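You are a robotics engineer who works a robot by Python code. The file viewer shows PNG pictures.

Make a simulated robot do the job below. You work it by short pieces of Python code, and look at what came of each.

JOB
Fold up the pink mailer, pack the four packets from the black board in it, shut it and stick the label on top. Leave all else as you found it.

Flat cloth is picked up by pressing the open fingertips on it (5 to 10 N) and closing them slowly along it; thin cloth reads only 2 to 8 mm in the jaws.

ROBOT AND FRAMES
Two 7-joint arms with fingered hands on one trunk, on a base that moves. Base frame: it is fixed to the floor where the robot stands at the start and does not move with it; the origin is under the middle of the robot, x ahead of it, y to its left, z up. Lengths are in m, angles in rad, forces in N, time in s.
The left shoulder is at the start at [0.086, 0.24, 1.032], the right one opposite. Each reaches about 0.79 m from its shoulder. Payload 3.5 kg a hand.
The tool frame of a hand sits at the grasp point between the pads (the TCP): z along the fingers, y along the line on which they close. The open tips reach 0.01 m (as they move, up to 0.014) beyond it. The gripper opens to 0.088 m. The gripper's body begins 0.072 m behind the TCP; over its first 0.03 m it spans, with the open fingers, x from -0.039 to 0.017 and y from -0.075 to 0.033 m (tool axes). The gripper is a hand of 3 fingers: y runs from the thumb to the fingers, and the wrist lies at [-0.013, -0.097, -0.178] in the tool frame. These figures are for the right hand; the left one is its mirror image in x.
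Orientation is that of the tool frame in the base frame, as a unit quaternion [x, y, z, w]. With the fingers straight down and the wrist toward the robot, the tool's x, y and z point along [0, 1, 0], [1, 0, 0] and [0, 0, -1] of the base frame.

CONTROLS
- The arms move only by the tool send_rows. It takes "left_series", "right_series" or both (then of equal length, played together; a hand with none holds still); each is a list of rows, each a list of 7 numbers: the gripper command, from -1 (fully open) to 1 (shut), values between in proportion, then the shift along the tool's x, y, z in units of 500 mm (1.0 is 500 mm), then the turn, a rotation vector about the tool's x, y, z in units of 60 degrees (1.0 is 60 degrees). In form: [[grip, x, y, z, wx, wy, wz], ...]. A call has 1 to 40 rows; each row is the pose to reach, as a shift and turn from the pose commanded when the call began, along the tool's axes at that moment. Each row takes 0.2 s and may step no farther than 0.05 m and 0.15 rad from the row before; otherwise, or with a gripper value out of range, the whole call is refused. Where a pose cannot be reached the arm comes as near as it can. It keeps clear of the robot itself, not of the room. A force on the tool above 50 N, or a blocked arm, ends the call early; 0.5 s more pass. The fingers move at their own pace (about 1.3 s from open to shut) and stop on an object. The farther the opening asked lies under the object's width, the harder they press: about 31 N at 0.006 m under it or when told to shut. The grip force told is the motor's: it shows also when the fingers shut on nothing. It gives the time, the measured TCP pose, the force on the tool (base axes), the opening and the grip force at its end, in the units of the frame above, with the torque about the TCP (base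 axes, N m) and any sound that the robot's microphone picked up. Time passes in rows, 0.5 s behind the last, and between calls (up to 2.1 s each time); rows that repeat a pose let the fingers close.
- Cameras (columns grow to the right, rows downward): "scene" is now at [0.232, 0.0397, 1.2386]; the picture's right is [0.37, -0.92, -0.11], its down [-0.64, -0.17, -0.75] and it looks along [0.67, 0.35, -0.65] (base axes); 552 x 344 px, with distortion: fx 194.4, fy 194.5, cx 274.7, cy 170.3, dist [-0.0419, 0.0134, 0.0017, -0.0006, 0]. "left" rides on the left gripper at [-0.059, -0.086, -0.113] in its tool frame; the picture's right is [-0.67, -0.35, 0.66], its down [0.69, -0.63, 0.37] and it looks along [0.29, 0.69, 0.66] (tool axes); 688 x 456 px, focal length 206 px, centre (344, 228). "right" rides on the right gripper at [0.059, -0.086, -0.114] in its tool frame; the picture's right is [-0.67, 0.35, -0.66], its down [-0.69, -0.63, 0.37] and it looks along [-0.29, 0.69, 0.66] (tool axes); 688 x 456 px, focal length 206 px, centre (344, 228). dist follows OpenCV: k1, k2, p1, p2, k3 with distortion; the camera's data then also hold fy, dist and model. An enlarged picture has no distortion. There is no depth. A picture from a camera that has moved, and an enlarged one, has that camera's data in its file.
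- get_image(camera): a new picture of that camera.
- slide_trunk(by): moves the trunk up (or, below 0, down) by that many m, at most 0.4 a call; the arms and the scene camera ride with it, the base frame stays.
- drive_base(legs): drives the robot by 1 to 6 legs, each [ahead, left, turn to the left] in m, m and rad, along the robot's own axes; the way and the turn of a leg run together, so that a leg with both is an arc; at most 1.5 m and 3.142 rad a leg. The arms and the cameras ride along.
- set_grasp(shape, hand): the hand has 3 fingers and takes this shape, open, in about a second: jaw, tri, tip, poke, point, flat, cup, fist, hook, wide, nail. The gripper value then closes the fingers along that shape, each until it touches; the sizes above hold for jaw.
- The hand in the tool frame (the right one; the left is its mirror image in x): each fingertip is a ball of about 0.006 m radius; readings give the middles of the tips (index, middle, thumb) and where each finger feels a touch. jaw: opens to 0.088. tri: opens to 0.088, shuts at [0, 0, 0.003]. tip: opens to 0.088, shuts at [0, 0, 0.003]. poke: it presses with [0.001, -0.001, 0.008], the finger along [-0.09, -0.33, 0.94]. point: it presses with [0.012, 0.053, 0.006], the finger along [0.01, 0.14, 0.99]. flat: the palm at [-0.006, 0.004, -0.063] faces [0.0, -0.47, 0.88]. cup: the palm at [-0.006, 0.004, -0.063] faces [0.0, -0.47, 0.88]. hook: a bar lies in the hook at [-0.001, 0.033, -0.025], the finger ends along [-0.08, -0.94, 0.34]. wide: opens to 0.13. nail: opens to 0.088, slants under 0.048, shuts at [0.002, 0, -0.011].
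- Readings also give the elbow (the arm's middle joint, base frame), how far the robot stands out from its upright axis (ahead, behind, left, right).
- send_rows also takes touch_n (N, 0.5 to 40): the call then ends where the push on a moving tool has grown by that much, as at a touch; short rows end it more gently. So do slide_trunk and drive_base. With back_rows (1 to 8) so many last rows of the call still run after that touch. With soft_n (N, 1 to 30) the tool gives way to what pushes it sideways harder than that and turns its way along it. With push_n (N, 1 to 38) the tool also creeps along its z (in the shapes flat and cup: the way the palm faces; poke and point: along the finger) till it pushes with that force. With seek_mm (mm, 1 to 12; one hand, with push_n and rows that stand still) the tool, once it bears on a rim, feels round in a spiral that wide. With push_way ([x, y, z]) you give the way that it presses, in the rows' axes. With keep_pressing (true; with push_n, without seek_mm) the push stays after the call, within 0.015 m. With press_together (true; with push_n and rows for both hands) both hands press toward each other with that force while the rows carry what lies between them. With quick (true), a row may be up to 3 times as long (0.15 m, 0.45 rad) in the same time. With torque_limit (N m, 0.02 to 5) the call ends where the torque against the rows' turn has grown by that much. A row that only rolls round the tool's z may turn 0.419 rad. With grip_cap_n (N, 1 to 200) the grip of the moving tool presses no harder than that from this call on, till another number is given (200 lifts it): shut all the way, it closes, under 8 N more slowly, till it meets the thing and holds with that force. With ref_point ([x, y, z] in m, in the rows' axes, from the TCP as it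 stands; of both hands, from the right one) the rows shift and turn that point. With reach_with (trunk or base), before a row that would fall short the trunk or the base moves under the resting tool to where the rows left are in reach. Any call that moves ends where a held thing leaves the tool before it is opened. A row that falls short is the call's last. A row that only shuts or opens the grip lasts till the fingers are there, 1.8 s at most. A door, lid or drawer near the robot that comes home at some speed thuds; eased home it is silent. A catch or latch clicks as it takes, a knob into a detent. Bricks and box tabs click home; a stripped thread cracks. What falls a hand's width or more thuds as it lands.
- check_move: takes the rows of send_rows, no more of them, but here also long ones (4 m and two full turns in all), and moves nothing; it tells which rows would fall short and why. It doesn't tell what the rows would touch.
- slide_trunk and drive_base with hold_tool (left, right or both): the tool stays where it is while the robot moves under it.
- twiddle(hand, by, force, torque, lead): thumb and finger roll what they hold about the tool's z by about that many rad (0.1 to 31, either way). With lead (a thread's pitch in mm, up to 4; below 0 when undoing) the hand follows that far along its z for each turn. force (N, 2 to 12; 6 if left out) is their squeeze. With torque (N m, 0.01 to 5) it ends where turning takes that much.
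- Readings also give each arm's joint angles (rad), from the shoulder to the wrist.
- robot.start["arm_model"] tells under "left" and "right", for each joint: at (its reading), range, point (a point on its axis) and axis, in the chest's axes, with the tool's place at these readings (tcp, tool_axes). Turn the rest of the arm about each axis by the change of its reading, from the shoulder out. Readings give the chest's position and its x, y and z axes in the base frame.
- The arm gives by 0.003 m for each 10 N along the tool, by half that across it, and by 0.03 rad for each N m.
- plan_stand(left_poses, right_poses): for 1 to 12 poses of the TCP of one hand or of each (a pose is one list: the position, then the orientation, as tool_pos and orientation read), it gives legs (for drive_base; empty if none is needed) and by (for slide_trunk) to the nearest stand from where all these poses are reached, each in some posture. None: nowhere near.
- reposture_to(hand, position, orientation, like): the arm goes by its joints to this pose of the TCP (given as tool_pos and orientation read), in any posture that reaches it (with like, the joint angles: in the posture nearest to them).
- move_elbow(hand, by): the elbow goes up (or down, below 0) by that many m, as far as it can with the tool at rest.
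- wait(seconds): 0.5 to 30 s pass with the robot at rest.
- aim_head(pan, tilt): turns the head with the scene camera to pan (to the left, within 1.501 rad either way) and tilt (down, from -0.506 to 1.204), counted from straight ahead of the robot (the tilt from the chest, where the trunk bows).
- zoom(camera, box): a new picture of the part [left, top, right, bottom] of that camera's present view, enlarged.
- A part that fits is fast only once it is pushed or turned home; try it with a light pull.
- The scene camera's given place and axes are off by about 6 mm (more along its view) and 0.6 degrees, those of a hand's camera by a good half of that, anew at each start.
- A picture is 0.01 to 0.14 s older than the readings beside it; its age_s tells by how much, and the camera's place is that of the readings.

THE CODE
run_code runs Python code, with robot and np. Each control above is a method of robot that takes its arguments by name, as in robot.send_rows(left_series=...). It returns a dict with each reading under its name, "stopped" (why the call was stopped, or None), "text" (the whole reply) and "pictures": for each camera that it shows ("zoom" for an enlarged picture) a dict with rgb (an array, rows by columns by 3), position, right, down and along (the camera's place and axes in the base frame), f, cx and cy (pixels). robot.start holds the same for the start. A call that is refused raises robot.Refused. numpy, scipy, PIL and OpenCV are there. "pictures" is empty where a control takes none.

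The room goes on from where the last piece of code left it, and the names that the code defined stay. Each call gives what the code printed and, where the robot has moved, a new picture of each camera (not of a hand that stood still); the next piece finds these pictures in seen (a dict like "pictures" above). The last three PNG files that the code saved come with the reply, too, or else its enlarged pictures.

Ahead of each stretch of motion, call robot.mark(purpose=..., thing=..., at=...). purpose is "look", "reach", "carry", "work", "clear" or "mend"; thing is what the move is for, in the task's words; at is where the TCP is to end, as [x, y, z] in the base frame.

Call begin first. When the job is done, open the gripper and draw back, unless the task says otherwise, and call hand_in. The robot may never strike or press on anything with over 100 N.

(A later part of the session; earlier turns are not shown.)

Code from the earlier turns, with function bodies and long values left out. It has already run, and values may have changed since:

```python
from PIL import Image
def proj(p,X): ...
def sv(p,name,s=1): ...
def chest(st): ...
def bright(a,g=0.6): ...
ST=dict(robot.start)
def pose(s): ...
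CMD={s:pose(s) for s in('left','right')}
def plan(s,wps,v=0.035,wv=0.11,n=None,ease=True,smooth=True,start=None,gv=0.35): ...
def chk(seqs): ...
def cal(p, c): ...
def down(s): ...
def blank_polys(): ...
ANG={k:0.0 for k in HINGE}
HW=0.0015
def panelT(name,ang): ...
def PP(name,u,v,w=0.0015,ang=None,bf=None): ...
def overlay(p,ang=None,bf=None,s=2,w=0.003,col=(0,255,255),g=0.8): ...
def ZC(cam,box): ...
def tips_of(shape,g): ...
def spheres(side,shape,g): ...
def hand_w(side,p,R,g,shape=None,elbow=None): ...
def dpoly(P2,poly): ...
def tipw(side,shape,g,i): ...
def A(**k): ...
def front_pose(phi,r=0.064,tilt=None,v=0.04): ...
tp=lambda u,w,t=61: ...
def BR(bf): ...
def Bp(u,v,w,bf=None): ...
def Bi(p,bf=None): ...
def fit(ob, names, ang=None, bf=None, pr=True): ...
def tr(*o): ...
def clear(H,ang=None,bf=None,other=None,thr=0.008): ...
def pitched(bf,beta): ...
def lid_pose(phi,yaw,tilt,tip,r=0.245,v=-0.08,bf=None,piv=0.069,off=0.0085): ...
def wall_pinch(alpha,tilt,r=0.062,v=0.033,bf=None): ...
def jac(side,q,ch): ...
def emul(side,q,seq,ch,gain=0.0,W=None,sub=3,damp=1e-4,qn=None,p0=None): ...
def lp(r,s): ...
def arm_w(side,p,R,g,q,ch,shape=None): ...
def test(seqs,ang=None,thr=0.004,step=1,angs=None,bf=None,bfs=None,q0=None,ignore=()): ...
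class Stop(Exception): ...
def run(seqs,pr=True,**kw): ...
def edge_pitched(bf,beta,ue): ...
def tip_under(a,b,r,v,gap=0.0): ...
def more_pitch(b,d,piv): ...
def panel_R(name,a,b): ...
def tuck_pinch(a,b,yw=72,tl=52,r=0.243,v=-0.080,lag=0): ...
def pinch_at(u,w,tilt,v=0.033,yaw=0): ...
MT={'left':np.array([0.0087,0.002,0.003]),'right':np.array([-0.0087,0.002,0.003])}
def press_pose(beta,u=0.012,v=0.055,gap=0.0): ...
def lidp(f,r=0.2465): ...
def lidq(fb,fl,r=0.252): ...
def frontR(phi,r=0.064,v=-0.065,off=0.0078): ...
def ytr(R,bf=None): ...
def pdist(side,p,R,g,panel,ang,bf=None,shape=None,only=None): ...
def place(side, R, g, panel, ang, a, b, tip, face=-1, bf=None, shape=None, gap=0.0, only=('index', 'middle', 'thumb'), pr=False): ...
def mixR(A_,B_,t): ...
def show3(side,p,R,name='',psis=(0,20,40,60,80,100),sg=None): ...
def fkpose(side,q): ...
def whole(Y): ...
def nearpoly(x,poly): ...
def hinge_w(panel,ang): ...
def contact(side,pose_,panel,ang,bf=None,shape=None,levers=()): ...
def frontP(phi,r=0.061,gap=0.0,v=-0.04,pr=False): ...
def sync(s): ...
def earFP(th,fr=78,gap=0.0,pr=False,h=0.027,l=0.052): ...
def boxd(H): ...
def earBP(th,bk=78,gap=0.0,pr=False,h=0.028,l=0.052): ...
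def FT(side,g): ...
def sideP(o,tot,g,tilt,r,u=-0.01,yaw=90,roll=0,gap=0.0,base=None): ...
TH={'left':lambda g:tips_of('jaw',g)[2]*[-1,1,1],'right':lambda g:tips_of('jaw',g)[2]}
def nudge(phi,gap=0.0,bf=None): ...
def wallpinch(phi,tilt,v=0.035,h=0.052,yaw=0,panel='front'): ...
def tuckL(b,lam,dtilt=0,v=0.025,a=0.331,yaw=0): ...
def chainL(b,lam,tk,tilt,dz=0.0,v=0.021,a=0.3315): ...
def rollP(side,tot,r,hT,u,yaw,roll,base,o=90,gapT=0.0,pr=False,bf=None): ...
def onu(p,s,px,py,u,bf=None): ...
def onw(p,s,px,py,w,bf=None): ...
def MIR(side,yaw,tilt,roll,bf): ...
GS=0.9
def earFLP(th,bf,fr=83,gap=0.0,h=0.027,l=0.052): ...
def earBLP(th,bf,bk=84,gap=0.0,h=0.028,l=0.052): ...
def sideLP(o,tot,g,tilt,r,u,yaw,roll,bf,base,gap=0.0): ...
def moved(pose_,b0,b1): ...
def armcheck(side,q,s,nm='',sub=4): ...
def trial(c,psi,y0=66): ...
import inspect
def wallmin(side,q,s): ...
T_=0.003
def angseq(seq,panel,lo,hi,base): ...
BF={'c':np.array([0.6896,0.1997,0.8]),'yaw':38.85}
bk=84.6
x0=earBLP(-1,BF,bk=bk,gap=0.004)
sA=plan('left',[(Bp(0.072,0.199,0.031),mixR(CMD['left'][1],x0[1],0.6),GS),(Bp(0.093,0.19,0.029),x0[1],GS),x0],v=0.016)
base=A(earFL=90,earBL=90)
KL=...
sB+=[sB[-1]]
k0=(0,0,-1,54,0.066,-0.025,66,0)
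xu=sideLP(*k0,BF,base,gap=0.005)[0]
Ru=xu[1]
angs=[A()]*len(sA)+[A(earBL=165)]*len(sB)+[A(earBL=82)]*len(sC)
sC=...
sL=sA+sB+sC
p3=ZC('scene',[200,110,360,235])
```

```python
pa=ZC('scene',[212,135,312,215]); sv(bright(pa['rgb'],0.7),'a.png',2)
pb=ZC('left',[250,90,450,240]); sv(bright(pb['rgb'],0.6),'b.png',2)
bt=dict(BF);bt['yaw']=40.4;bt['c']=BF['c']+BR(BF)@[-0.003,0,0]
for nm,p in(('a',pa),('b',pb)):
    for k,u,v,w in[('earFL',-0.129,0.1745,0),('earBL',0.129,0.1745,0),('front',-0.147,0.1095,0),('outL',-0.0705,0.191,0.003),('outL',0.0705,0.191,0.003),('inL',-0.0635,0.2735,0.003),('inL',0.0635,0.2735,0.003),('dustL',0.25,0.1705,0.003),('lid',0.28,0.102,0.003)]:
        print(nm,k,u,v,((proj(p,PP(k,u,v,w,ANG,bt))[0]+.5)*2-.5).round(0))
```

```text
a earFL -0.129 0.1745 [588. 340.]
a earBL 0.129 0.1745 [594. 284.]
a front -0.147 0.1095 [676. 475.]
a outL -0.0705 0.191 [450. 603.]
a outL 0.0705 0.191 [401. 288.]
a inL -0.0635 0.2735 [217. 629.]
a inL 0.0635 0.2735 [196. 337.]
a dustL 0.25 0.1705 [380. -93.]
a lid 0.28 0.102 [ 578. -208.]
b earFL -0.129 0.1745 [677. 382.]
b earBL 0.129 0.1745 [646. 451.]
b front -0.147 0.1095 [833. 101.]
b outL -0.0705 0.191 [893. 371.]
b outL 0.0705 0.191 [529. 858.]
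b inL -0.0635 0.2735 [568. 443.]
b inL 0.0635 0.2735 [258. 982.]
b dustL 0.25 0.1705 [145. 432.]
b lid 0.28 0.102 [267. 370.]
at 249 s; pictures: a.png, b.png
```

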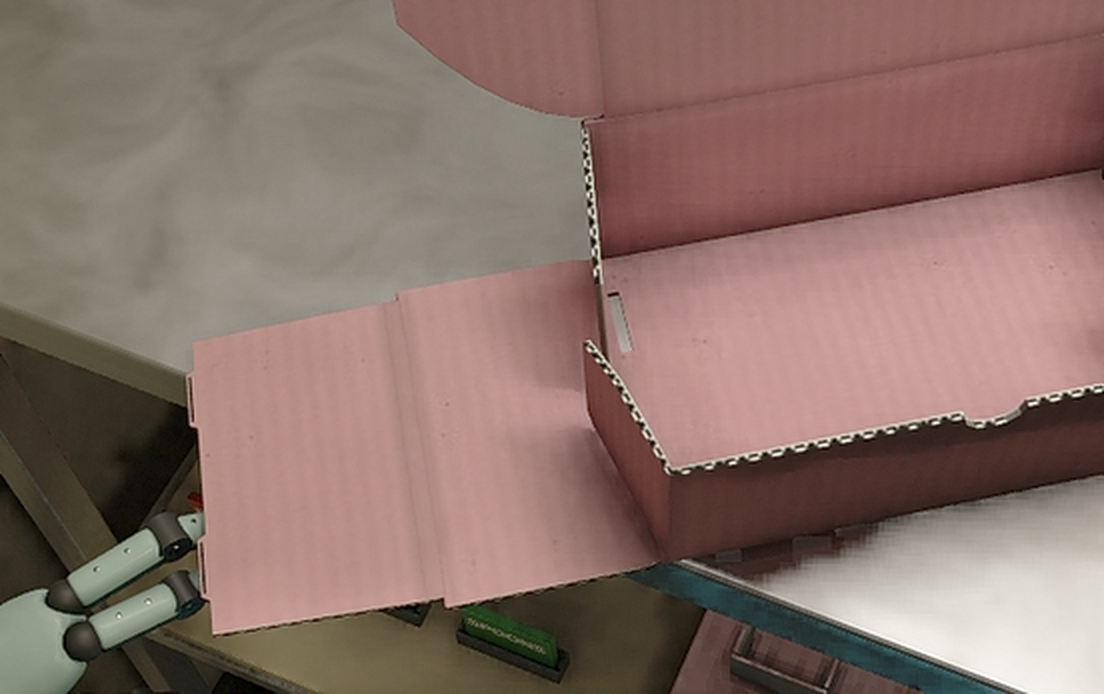

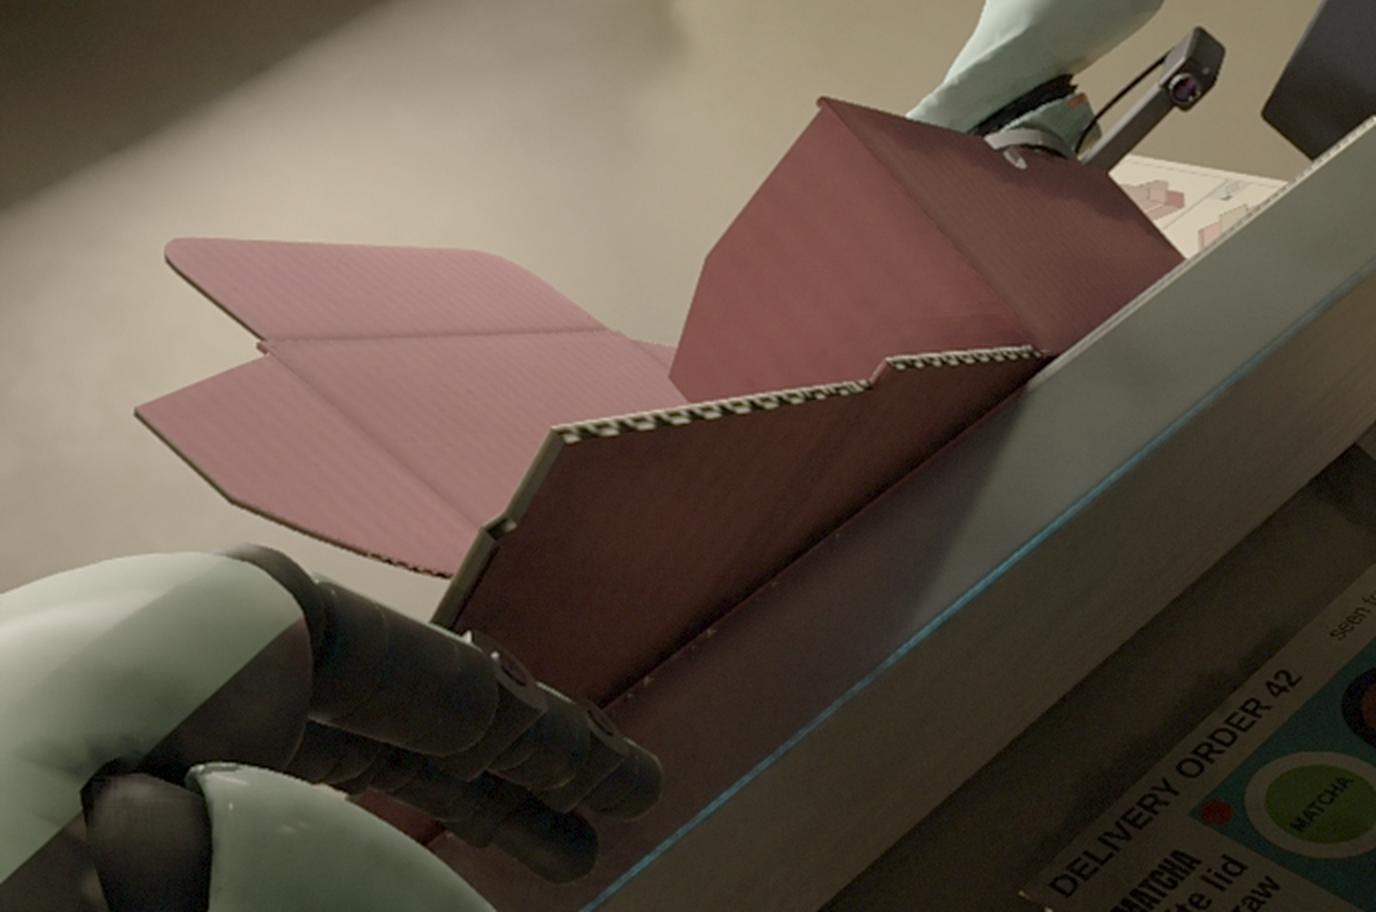

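```python
ob=[(pa,2,'earFL',-0.129,0.1745,HW,589,344),(pa,2,'earBL',0.129,0.1745,HW,600,284),(pa,2,'front',-0.147,0.1095,HW,671,471),(pa,2,'outL',-0.0705,0.191,T_,446,604),(pa,2,'outL',0.0705,0.191,T_,398,292),(pa,2,'inL',-0.0635,0.2735,T_,213,631),(pa,2,'inL',0.0635,0.2735,T_,194,342),(pa,2,'base',0.048,0.1055,T_,613,293),(pa,2,'back',0.1465,0.1095,HW,585,122),
(pb,2,'front',-0.147,0.1095,0,821,98),(pb,2,'outL',-0.0705,0.191,T_,887,359),(pb,2,'inL',-0.0635,0.2735,T_,553,429),(pb,2,'dustL',0.25,0.1705,T_,136,410),(pb,2,'lid',0.28,0.102,T_,262,344)]
a2,b2=fit(ob,['x','y','z','yaw','roll','front','back','earFL','earBL','outL','lid'],bf=bt)
a3,b3=fit(ob,['x','y','yaw','front','back','earFL','earBL','outL','lid'],bf=bt)
print(Bi(pose('right')[0],b3))
```

```text
{'front': 85.7, 'back': 84.6, 'earFL': 76.4, 'earBL': 84.0, 'outL': 0.3, 'lid': -3.0} {'c': array([0.6856, 0.1981, 0.8025]), 'yaw': np.float64(40.4404), 'roll': np.float64(-0.4382)} res mm [2.2 0.  1.  0.3 1.2 0.4 1.4 1.6 0.8 0.8 0.4 1.  0.7 0.2]
{'front': 85.2, 'back': 84.2, 'earFL': 76.4, 'earBL': 84.2, 'outL': 0.5, 'lid': -1.7} {'c': array([0.6861, 0.1992, 0.8   ]), 'yaw': np.float64(40.6863)} res mm [1.6 0.2 0.3 0.4 1.2 0.6 1.9 1.7 1.3 2.4 1.1 0.8 2.  1.9]
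[-0.0224 -0.1126  0.0194]
at 249 s; pictures: none, as the robot has not moved
```

```python
BF={'c':np.array([0.686,0.1988,0.8]),'yaw':40.55};ANG.update(front=85.3,back=84.4,earFL=76.4,earBL=84,lid=-2.5)
base=A(earFL=90,earBL=90);ch=chest(ST)
KL=[(0,0,-1,54,0.066,-0.022,67,0),(8,10,-1,54,0.066,-0.021,68,0),(20,10,-1,53,0.066,-0.019,70,0),(35,10,-1,51,0.066,-0.016,73,0),(50,10,-1,49,0.066,-0.013,76,0),(65,10,-1,46,0.065,-0.01,79,0),(80,10,-1,43,0.064,-0.007,83,0),(91,15,-1,41,0.063,-0.005,85,-1),(91,35,-1,39,0.062,-0.004,87,-2),(91,55,-1,36,0.06,-0.004,88,-3),(90,79,-0.85,30,0.058,-0.004,88,-4),(90,90,-0.78,27,0.057,-0.004,88,-4)]
KK=[sideLP(*k,BF,base) for k in KL]
sL=plan('left',[k[0] for k in KK],v=0.02,wv=0.08)
print(len(sL),Bi(CMD['left'][0]),Bi(KK[0][0][0]))
for k,(x,an) in zip(KL,KK): print(k[:2],Bi(x[0]).round(3),contact('left',x,'inL',an),clear(hand_w('left',*x),an,thr=0.008))
q=armcheck('left',np.array(ST['left_joint angles']),sL)
RK=[(105,.055,.046,.003),(120,.053,.043,.001),(135,.051,.04,0),(150,.049,.038,0),(163,.047,.036,0),(174,.046,.035,0)]
RR_=[rollP('left',t,r_,h,-0.004,-88,4,base,gapT=gp,bf=BF,pr=True) for t,r_,h,gp in RK]
for k,(x,an) in zip(RK,RR_): print(k[:2],Bi(x[0]).round(3),clear(hand_w('left',*x),an,thr=0.006))
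s2=plan('left',[x[0] for x in RR_],start=sL[-1][:2]);armcheck('left',q,s2)
chk({'left':sL});
```

```text
20 [-0.0276  0.2902 -0.0633] [-0.0361  0.291  -0.0569]
(0, 0) [-0.036  0.291 -0.057] index2[1] at [-0.04   0.276] N [ 0.   -0.55  0.84] levers [] {'index1-inL': 1, 'index2-inL': 0, 'middle1-inL': 7, 'middle2-inL': 2}
(8, 10) [-0.035  0.291 -0.016] index2[2] at [-0.037  0.276] N [ 0.   -0.66  0.75] levers [] {'index1-inL': 5, 'index2-inL': 0, 'middle2-inL': 2}
(20, 10) [-0.032  0.283  0.018] index2[3] at [-0.032  0.276] N [ 0.   -0.5   0.87] levers [] {'index1-inL': 7, 'index2-inL': 0, 'middle2-inL': 2}
(35, 10) [-0.028  0.265  0.055] index2[6] at [-0.023  0.262] N [ 0.   -0.71  0.71] levers [] {'index2-inL': 0, 'middle2-inL': 2}
(50, 10) [-0.023  0.24   0.084] index2[6] at [-0.02   0.262] N [ 0.   -0.87  0.5 ] levers [] {'index2-inL': 0, 'middle2-inL': 2}
(65, 10) [-0.019  0.207  0.106] index2[6] at [-0.017  0.262] N [ 0.   -0.97  0.26] levers [] {'index2-inL': 0, 'middle2-inL': 1}
(80, 10) [-0.014  0.171  0.118] index2[6] at [-0.014  0.261] N [ 0. -1.  0.] levers [] {'index2-inL': 0, 'middle2-inL': 0}
(91, 15) [-0.01   0.139  0.119] index2[6] at [-0.012  0.26 ] N [ 0.   -0.96 -0.28] levers [] {'index2-inL': 0, 'middle2-inL': 0}
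(91, 35) [-0.007  0.118  0.112] index2[6] at [-0.011  0.259] N [ 0.   -0.81 -0.59] levers [] {'index2-inL': 0, 'middle2-inL': 0}
(91, 55) [-0.006  0.104  0.099] index2[6] at [-0.011  0.256] N [ 0.   -0.56 -0.83] levers [] {'index2-inL': 0, 'middle2-inL': 0}
(90, 79) [-0.006  0.094  0.083] index2[6] at [-0.011  0.255] N [ 0.   -0.19 -0.98] levers [] {'index2-inL': 0, 'middle2-inL': 1}
(90, 90) [-0.006  0.092  0.074] index2[6] at [-0.011  0.254] N [ 0. -0. -1.] levers [] {'index2-inL': 0, 'middle2-inL': 1}
    [ 0.69  0.64 -0.74  1.77  1.6  -0.8  -0.46] elb [0.24 0.49 0.97] margin 0.34 5 wall (np.float64(0.055), 'forearm', 12) table 0.132 dq 0.11
105 spacing 0.0763 tilt 22.9 g -0.53
120 spacing 0.0661 tilt 16.7 g -0.28
135 spacing 0.0554 tilt 11.0 g -0.02
150 spacing 0.0445 tilt 5.0 g 0.24
163 spacing 0.0344 tilt 1.9 g 0.49
174 spacing 0.0258 tilt -1.4 g 0.69
(105, 0.055) [-0.004  0.088  0.065] {'thumb2-outL': 5, 'index2-inL': 1, 'middle2-inL': 2}
(120, 0.053) [-0.004  0.089  0.057] {'thumb2-outL': 2, 'index2-inL': 1, 'middle2-inL': 1, 'thumb2-earFL': 5}
(135, 0.051) [-0.004  0.092  0.05 ] {'thumb2-outL': 1, 'index2-inL': 1, 'middle2-inL': 1, 'thumb2-earFL': 4}
(150, 0.049) [-0.004  0.097  0.044] {'thumb2-outL': 1, 'index2-inL': 1, 'middle2-inL': 1, 'thumb2-earFL': 3}
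(163, 0.047) [-0.004  0.102  0.041] {'thumb2-outL': 0, 'index2-inL': 0, 'middle2-inL': 0, 'thumb2-earFL': 3}
(174, 0.046) [-0.004  0.106  0.039] {'thumb2-outL': 0, 'index2-inL': 0, 'middle2-inL': 0, 'thumb2-earFL': 3}
    [ 0.94  0.62 -0.96  1.71  1.43 -1.21  0.09] elb [0.3  0.49 1.01] margin 0.75 4 wall (np.float64(0.068), 'forearm', 0) table 0.13 dq 0.14
check: 20 every row is in reach
left fingertips at the last pose, as now bent (base frame): [[0.648, 0.226, 0.895], [0.66, 0.234, 0.895], [0.594, 0.296, 0.852]]
at 249 s; pictures: scene
```

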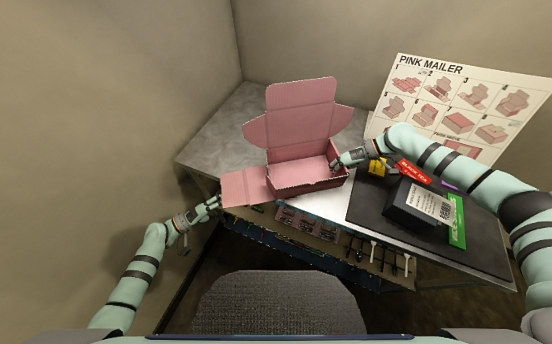

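```python
robot.mark(purpose='work',thing='left side wall of the pink mailer',at=sL[-1][0].tolist())
r=run({'left':sL})
ANG.update(outL=90,stripL=45,inL=45,earFL=90,earBL=90)
p3=ZC('scene',[220,110,360,225]); Image.fromarray(overlay(p3,s=2)).save('box.png')
pb=ZC('left',[300,80,600,380]); Image.fromarray(overlay(pb,s=2,w=0.0)).save('boxl.png')
```

```text
t 254.0 stopped: None
  left [0.6231, 0.2625, 0.8753] F [-0.4, 0.5, 2.0] M [-0.03, -0.02, 0.01] w 0.0767 0.2 elb [0.2466, 0.4915, 0.9672] q [0.68, 0.64, -0.74, 1.79, 1.56, -0.8, -0.42]
  right [0.7426, 0.0992, 0.8194] F [-1.2, -0.9, 23.2] M [-0.24, 0.16, -0.06] w 0.0048 31.0 elb [0.6376, -0.2365, 1.0472] q [0.81, 0.97, -0.89, 1.4, 2.41, -1.2, -1.25]
  | left_touch: [[-0.0048, 0.0438, 0.0077], [0.0052, 0.0462, 0.0094], -]
  | right_touch: [[0.0055, 0.0037, 0.0036], [-0.0072, 0.005, 0.0012], [-0.0022, -0.0054, 0.0019]]
  | left joints allow a turn about the tool's z of: [4.014, -1.571]
  | stops so far: 1
at 254 s; pictures: scene, left, box.png, boxl.png
```

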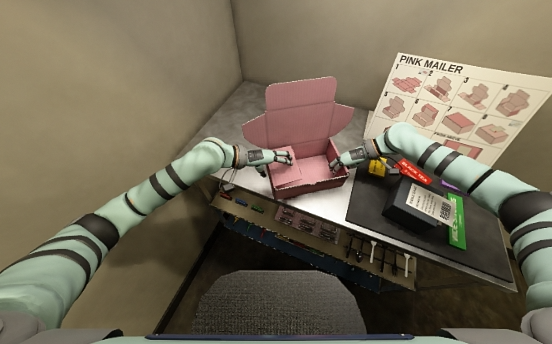

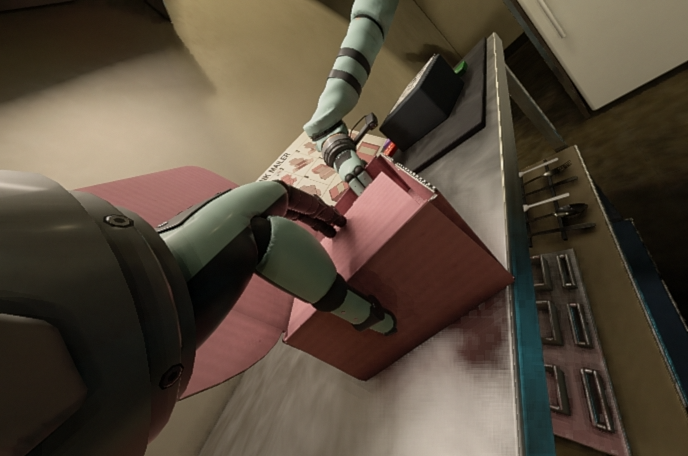

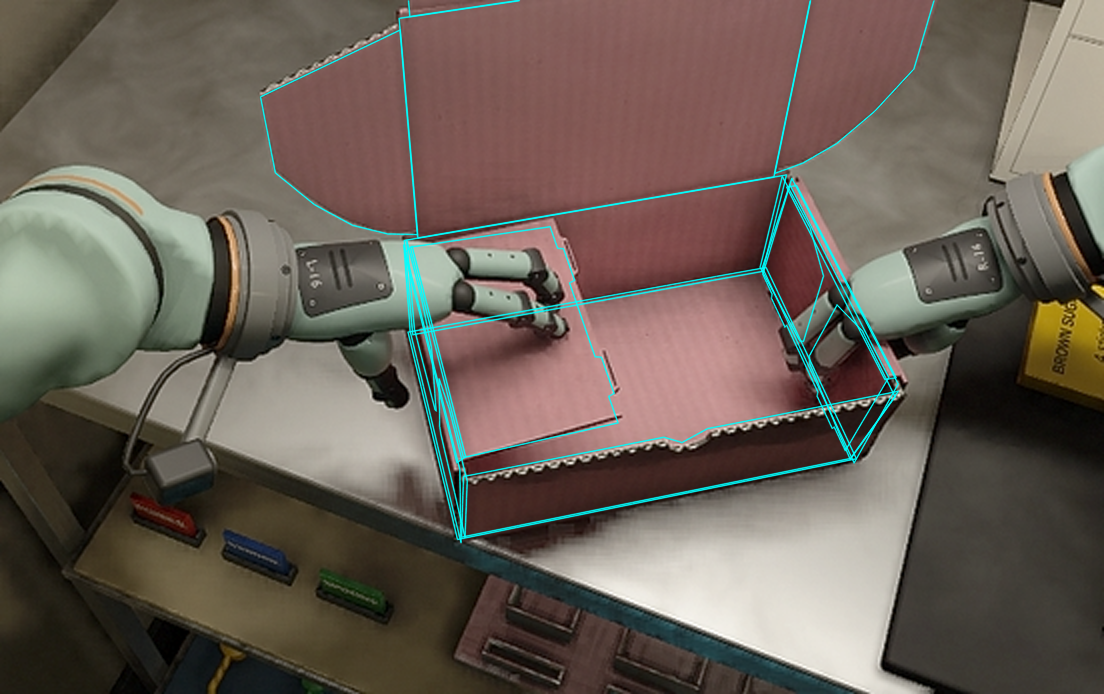

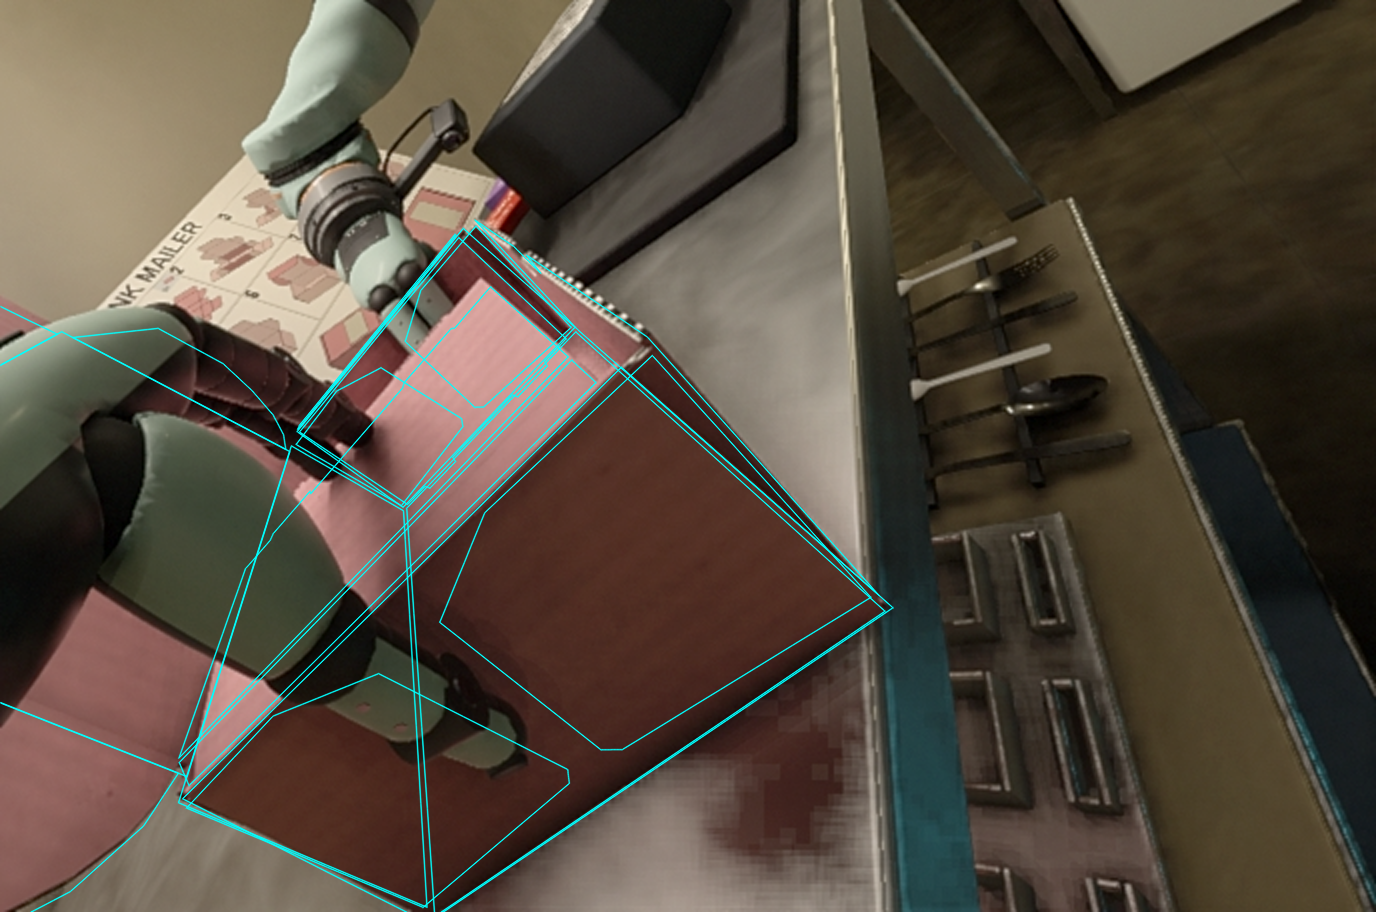

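```python
RK=[(105,.055,.046,.003),(120,.053,.043,.001),(135,.052,.038,0),(150,.052,.031,0),(163,.053,.025,0),(173,.054,.02,0)]
RR_=[rollP('left',t,r_,h,-0.006,-88,4,base,gapT=gp,bf=BF,pr=True) for t,r_,h,gp in RK]
for k,(x,an) in zip(RK,RR_): print(k[:2],Bi(x[0]).round(3),clear(hand_w('left',*x),an,thr=0.008))
aend=A(outL=90,stripL=88,inL=92)
xe=(Bp(-0.006,0.1105,0.0215),MIR('left',88,15,-4,BF),1)
print(clear(hand_w('left',*xe),aend,thr=0.01))
print('right at its lock:',clear(hand_w('right',*pose('right'),0.9),ANG,thr=0.01))
s2=plan('left',[x[0] for x in RR_]+[xe],v=0.012,wv=0.07,gv=0.2);s2+=[s2[-1]]
print(len(s2));armcheck('left',np.array(ST['left_joint angles']),s2);test({'left':s2},thr=0.004,ignore=('inL','outL','stripL','ear'))
```

```text
105 spacing 0.0763 tilt 22.9 g -0.53
120 spacing 0.0661 tilt 16.7 g -0.28
135 spacing 0.0564 tilt 12.1 g -0.05
150 spacing 0.0465 tilt 10.2 g 0.19
163 spacing 0.0367 tilt 10.0 g 0.43
173 spacing 0.0283 tilt 13.7 g 0.63
(105, 0.055) [-0.006  0.088  0.065] {'thumb2-outL': 5, 'index2-inL': 1, 'middle2-inL': 2, 'thumb2-earFL': 7}
(120, 0.053) [-0.006  0.089  0.057] {'thumb2-outL': 2, 'index2-inL': 1, 'middle2-inL': 1, 'thumb2-earFL': 5}
(135, 0.052) [-0.006  0.092  0.048] {'thumb2-outL': 1, 'index2-inL': 1, 'middle2-inL': 1, 'thumb2-earFL': 4}
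(150, 0.052) [-0.006  0.097  0.04 ] {'thumb2-outL': 1, 'index2-inL': 1, 'middle2-inL': 1, 'thumb2-earFL': 3}
(163, 0.053) [-0.006  0.102  0.033] {'thumb2-outL': 1, 'index2-inL': 0, 'middle2-inL': 1, 'thumb2-earFL': 3}
(173, 0.054) [-0.006  0.106  0.028] {'thumb2-outL': 0, 'palm-outL': 5, 'index1-stripL': 4, 'middle1-stripL': 5, 'palm-stripL': 3, 'index1-inL': 4, 'index2-inL': 0, 'middle1-inL': 5, 'middle2-inL': 0, 'palm-inL': 3, 'thumb2-earFL': 3}
{'thumb2-base': 8, 'index1-outL': 1, 'index2-outL': 1, 'middle1-outL': 2, 'middle2-outL': 0, 'thumb2-outL': -3, 'palm-outL': -3, 'index1-stripL': -5, 'middle1-stripL': -4, 'palm-stripL': -3, 'index1-inL': -5, 'index2-inL': -5, 'middle1-inL': -4, 'middle2-inL': -6, 'thumb2-inL': 3, 'palm-inL': -2, 'index1-earFL': 1, 'index2-earFL': -2, 'middle1-earFL': 8, 'middle2-earFL': 3, 'thumb2-earFL': -1, 'palm-earFL': 6, 'index2-earBL': 10, 'middle1-earBL': 6, 'middle2-earBL': -2, 'thumb2-earBL': 6}
right at its lock: {'index2-base': 9, 'thumb2-base': 8, 'index1-outR': 2, 'index2-outR': 1, 'middle1-outR': 1, 'middle2-outR': 0, 'thumb2-outR': 1, 'palm-outR': -5, 'index1-stripR': -4, 'middle1-stripR': -4, 'palm-stripR': -6, 'index1-inR': -4, 'index2-inR': -5, 'middle1-inR': -4, 'middle2-inR': -6, 'thumb2-inR': 7, 'palm-inR': -6, 'index1-earFR': 1, 'index2-earFR': -1, 'middle1-earFR': 2, 'middle2-earFR': -3, 'thumb2-earFR': 4, 'palm-earFR': -3, 'thumb2-table': 9}
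12
    [ 0.72  0.64 -0.84  1.71  1.47 -0.9  -0.32] elb [0.25 0.49 0.97] margin 0.75 4 wall (np.float64(0.067), 'forearm', 8) table 0.111 dq 0.09
near: {}
  left n 12 end q [ 0.72  0.65 -0.84  1.74  1.46 -0.9  -0.29] elbow [0.25 0.49 0.97] limit margin 0.73 j 4 max dq 0.09 elb zmin 0.97
at 254 s; pictures: none, as the robot has not moved
```

```python
xe=(Bp(-0.006,0.111,0.0215),MIR('left',88,15,-4,BF),1)
s2=plan('left',[x[0] for x in RR_]+[xe],v=0.012,wv=0.07,gv=0.2);s2+=[s2[-1]]
robot.mark(purpose='work',thing='left inner wall of the pink mailer',at=xe[0].tolist())
r=run({'left':s2},grip_cap_n=11)
ANG.update(outL=90,stripL=88,inL=92)
p3=ZC('scene',[220,110,360,225]); Image.fromarray(overlay(p3,s=2)).save('box.png')
print(Bi(pose('left')[0]),ST['left_fingertips'])
```

```text
t 257.0 stopped: None
  left [0.6114, 0.2758, 0.8219] F [1.2, -1.3, -0.2] M [0.03, 0.02, 0.02] w 0.0353 11.1 elb [0.2519, 0.49, 0.9703] q [0.72, 0.64, -0.85, 1.73, 1.45, -0.89, -0.28]
  right [0.7427, 0.0991, 0.8194] F [-1.2, 0.2, 23.7] M [-0.19, 0.15, -0.12] w 0.0048 31.2 elb [0.6376, -0.2365, 1.0472] q [0.81, 0.97, -0.89, 1.4, 2.41, -1.19, -1.25]
  | left_touch: [[-0.0047, 0.0186, 0.0032], -, -]
  | right_touch: [[0.0044, 0.0035, 0.0034], [-0.0064, 0.0047, 0.0016], [-0.0017, -0.0052, 0.0014]]
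  | left joints allow a turn about the tool's z of: [4.014, -1.571]
  | stops so far: 1
  !! off left [ 0.0021 -0.0034  0.0004] 0.013
[-0.0066  0.107   0.0219] [[-0.0058, 0.0234, 0.0028], [0.0086, 0.0256, 0.0035], [-0.0005, -0.0182, 0.0014]]
at 257 s; pictures: scene, left, box.png
```

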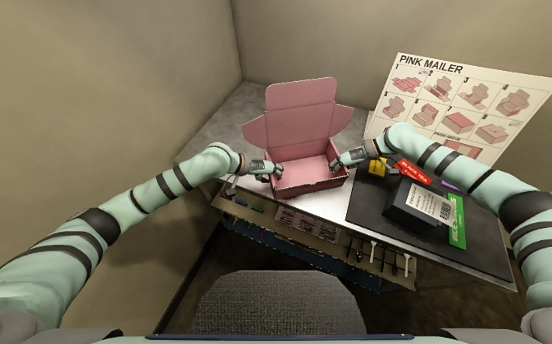

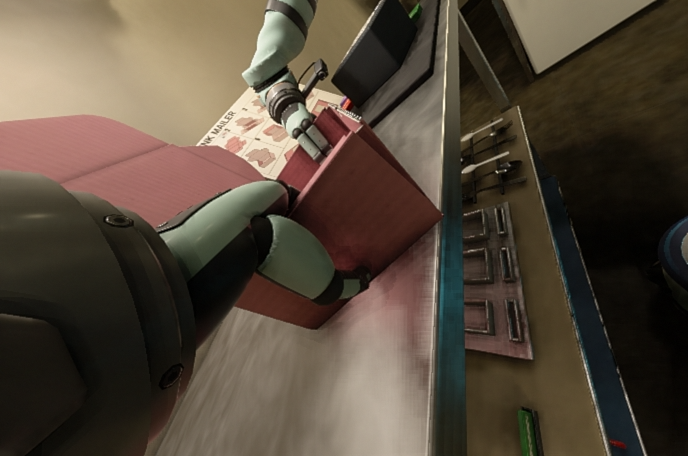

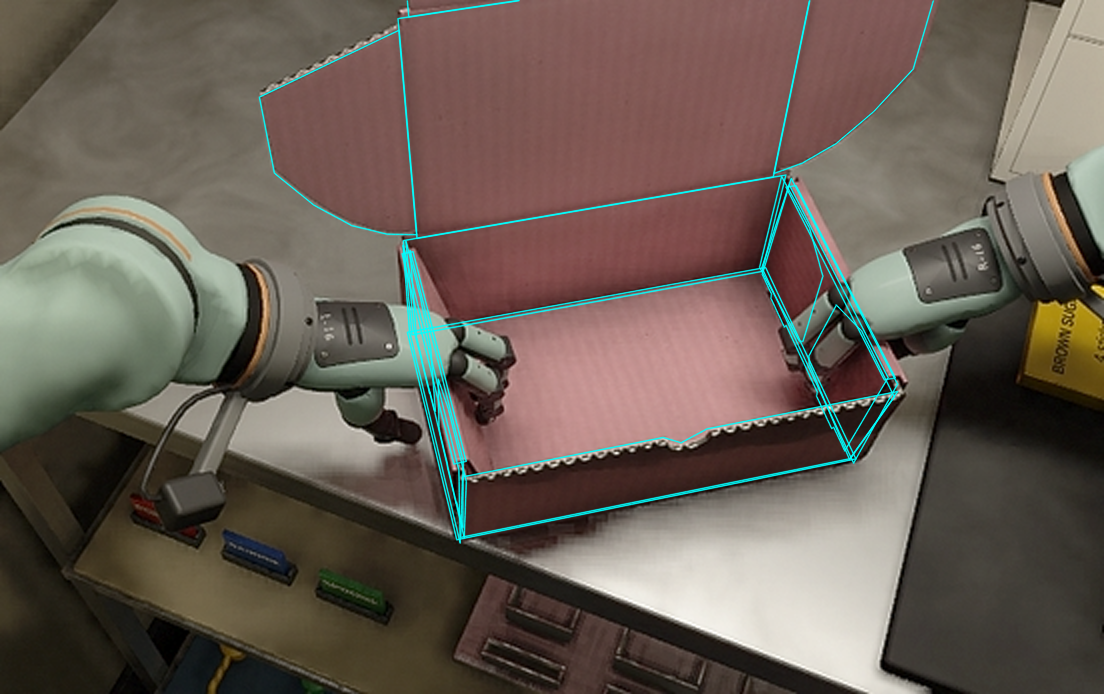

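```python
robot.mark(purpose='work',thing='left inner wall of the pink mailer',at=xe[0].tolist())
r=run({'left':[xe]*3},grip_cap_n=200)
print(Bi(pose('left')[0]),ST['left_fingertips'])
```

```text
t 258.6 stopped: None
  left [0.6097, 0.2768, 0.8213] F [-2.5, 1.6, -0.3] M [0.29, 0.21, 0.03] w 0.0132 25.7 elb [0.2514, 0.4912, 0.9736] q [0.73, 0.65, -0.85, 1.74, 1.45, -0.9, -0.27]
  right [0.7427, 0.0992, 0.8194] F [-0.1, -1.1, 23.5] M [-0.24, 0.21, -0.06] w 0.0048 31.0 elb [0.6376, -0.2365, 1.0472] q [0.81, 0.97, -0.89, 1.4, 2.41, -1.2, -1.25]
  | left_mean force: [0.15, -0.48, 0.1]
  | left_touch: [[-0.0052, 0.0052, 0.0017], [0.0093, 0.0048, -0.0003], [-0.0008, -0.005, 0.0008]]
  | right_mean force: [-0.54, 0.11, 23.13]
  | right_touch: [[0.0051, 0.0039, 0.0028], [-0.007, 0.0053, 0.0021], [-0.0023, -0.0048, 0.0025]]
  | left joints allow a turn about the tool's z of: [4.014, -1.571]
  | stops so far: 1
[-0.0073  0.1089  0.0213] [[-0.005, 0.0083, 0.0005], [0.0087, 0.0097, 0.0], [-0.0011, -0.0079, 0.0]]
at 259 s; pictures: scene, left
```

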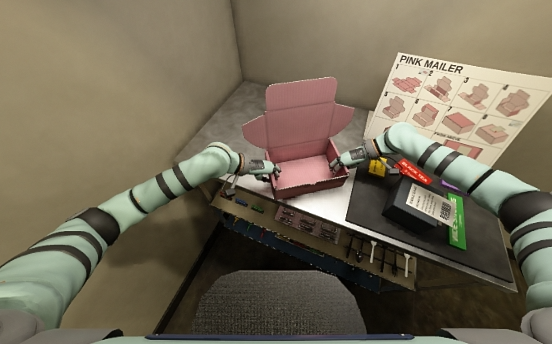

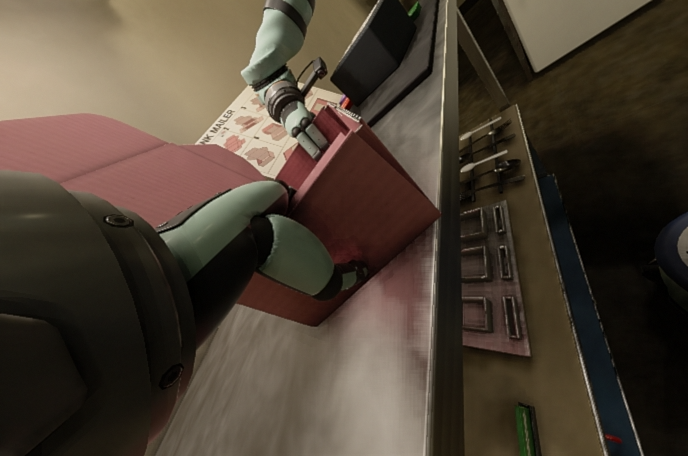

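```python
pl_=ZC('right',[300,120,460,280]); sv(bright(pl_['rgb'],0.6),'c.png',1)
robot.mark(purpose='work',thing='left wall tabs of the pink mailer',at=(xe[0]-[0,0,0.004]).tolist())
r=run({'left':[xe]*9},grip_cap_n=12,push_n=36,push_way=down('left'))
print(Bi(pose('left')[0]),ST['left_fingertips']);print(r['text'][-300:])
```

```text
t 260.6 stopped: None
  left [0.6097, 0.2767, 0.8159] F [-1.5, 3.3, 36.4] M [0.16, 0.52, 0.04] w 0.0132 12.1 elb [0.2512, 0.4929, 0.9717] q [0.72, 0.64, -0.85, 1.71, 1.45, -0.88, -0.3]
  right [0.7424, 0.0989, 0.8194] F [4.8, 2.8, 21.7] M [-0.28, 0.29, -0.07] w 0.0048 31.1 elb [0.6403, -0.235, 1.0464] q [0.81, 0.96, -0.89, 1.39, 2.41, -1.2, -1.25]
  | left_mean force: [-2.22, 3.1, 27.43]
  | left_touch: [[-0.0076, 0.0197, -0.0591], [0.0097, 0.0041, 0.0005], [-0.0004, -0.0061, 0.002]]
  | right_mean force: [3.89, 1.16, 21.87]
  | right_touch: [[0.0049, 0.0037, 0.0031], [-0.0074, 0.0053, 0.0017], [-0.0021, -0.0048, 0.0021]]
  | left joints allow a turn about the tool's z of: [4.014, -1.571]
  | heard: click, click
  | stops so far: 1
[-0.0073  0.1088  0.0159] [[-0.005, 0.0081, 0.0025], [0.0089, 0.009, 0.0024], [0.0004, -0.0089, 0.0015]]
 up): [-0.245, 0.21]
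robot x, y, heading: [0.2164, 0.0451, 0.487]
stands out: [0.547, 0.25, 0.451, 0.517]
chest position: [0.219, 0.046, 1.1689]
chest axes: [[0.8753, 0.4697, -0.1147], [-0.473, 0.8811, -0.0009], [0.1006, 0.055, 0.9934]]
head pan, tilt: [0.0, 0.85]
heard: click, click
stops so far: 1
at 261 s; pictures: scene, left, c.png
```

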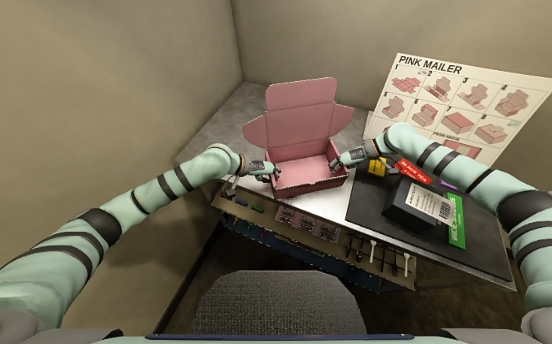

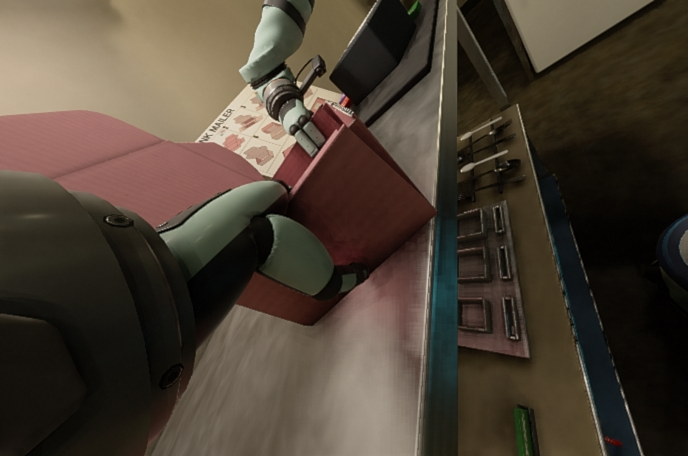

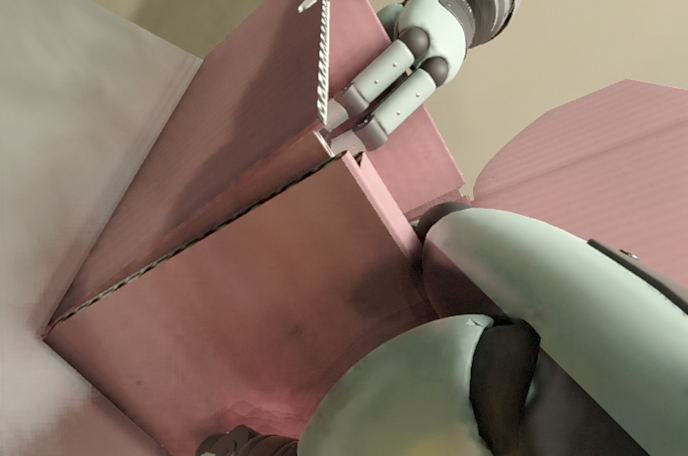

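```python
print(FT,TH,MT)
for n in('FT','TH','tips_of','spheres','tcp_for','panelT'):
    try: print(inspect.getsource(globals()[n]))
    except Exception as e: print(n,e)
pa=ZC('scene',[230,65,370,205]); Image.fromarray(overlay(pa,s=2)).save('box.png'); sv(bright(pa['rgb'],0.7),'a.png',2)
pb=ZC('left',[0,90,330,400]); Image.fromarray(overlay(pb,s=2)).save('boxl.png')
```

```text
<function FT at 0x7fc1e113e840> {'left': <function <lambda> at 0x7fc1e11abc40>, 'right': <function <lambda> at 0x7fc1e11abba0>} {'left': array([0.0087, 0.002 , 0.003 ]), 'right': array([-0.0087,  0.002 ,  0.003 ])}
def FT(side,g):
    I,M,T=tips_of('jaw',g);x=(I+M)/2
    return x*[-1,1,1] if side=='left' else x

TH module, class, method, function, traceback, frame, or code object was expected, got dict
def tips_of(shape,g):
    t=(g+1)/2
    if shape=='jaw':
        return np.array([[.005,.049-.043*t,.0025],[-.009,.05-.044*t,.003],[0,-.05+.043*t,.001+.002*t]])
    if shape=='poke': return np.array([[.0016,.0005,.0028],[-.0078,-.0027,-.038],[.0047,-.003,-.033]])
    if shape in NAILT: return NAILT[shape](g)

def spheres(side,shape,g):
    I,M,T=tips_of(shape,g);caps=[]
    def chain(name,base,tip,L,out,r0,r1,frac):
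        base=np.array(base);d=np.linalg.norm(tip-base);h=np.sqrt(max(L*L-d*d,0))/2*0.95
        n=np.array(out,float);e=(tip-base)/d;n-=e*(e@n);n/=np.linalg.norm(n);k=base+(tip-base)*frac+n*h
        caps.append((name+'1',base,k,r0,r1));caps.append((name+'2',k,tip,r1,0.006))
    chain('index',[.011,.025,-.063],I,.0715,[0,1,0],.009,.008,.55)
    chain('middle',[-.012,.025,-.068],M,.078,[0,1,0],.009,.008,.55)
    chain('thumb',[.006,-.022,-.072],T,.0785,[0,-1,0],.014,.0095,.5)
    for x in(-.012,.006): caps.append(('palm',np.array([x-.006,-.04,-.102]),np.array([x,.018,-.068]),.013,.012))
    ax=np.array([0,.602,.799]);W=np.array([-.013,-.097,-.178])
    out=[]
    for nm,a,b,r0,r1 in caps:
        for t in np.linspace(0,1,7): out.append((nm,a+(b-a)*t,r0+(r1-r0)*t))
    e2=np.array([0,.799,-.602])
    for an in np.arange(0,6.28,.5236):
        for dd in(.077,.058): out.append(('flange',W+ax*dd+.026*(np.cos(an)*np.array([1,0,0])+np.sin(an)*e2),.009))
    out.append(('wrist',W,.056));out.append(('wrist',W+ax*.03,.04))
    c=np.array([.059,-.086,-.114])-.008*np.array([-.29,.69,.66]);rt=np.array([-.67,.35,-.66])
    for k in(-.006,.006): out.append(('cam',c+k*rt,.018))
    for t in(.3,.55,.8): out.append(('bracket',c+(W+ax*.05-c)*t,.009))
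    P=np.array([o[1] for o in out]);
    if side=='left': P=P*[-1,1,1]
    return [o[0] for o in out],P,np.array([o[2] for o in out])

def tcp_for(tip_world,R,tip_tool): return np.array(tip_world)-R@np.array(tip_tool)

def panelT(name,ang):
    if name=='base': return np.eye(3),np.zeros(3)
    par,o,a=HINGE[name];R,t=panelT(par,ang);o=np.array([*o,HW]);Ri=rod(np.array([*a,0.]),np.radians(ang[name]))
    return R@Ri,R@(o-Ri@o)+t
at 261 s; pictures: box.png, a.png, boxl.png
```

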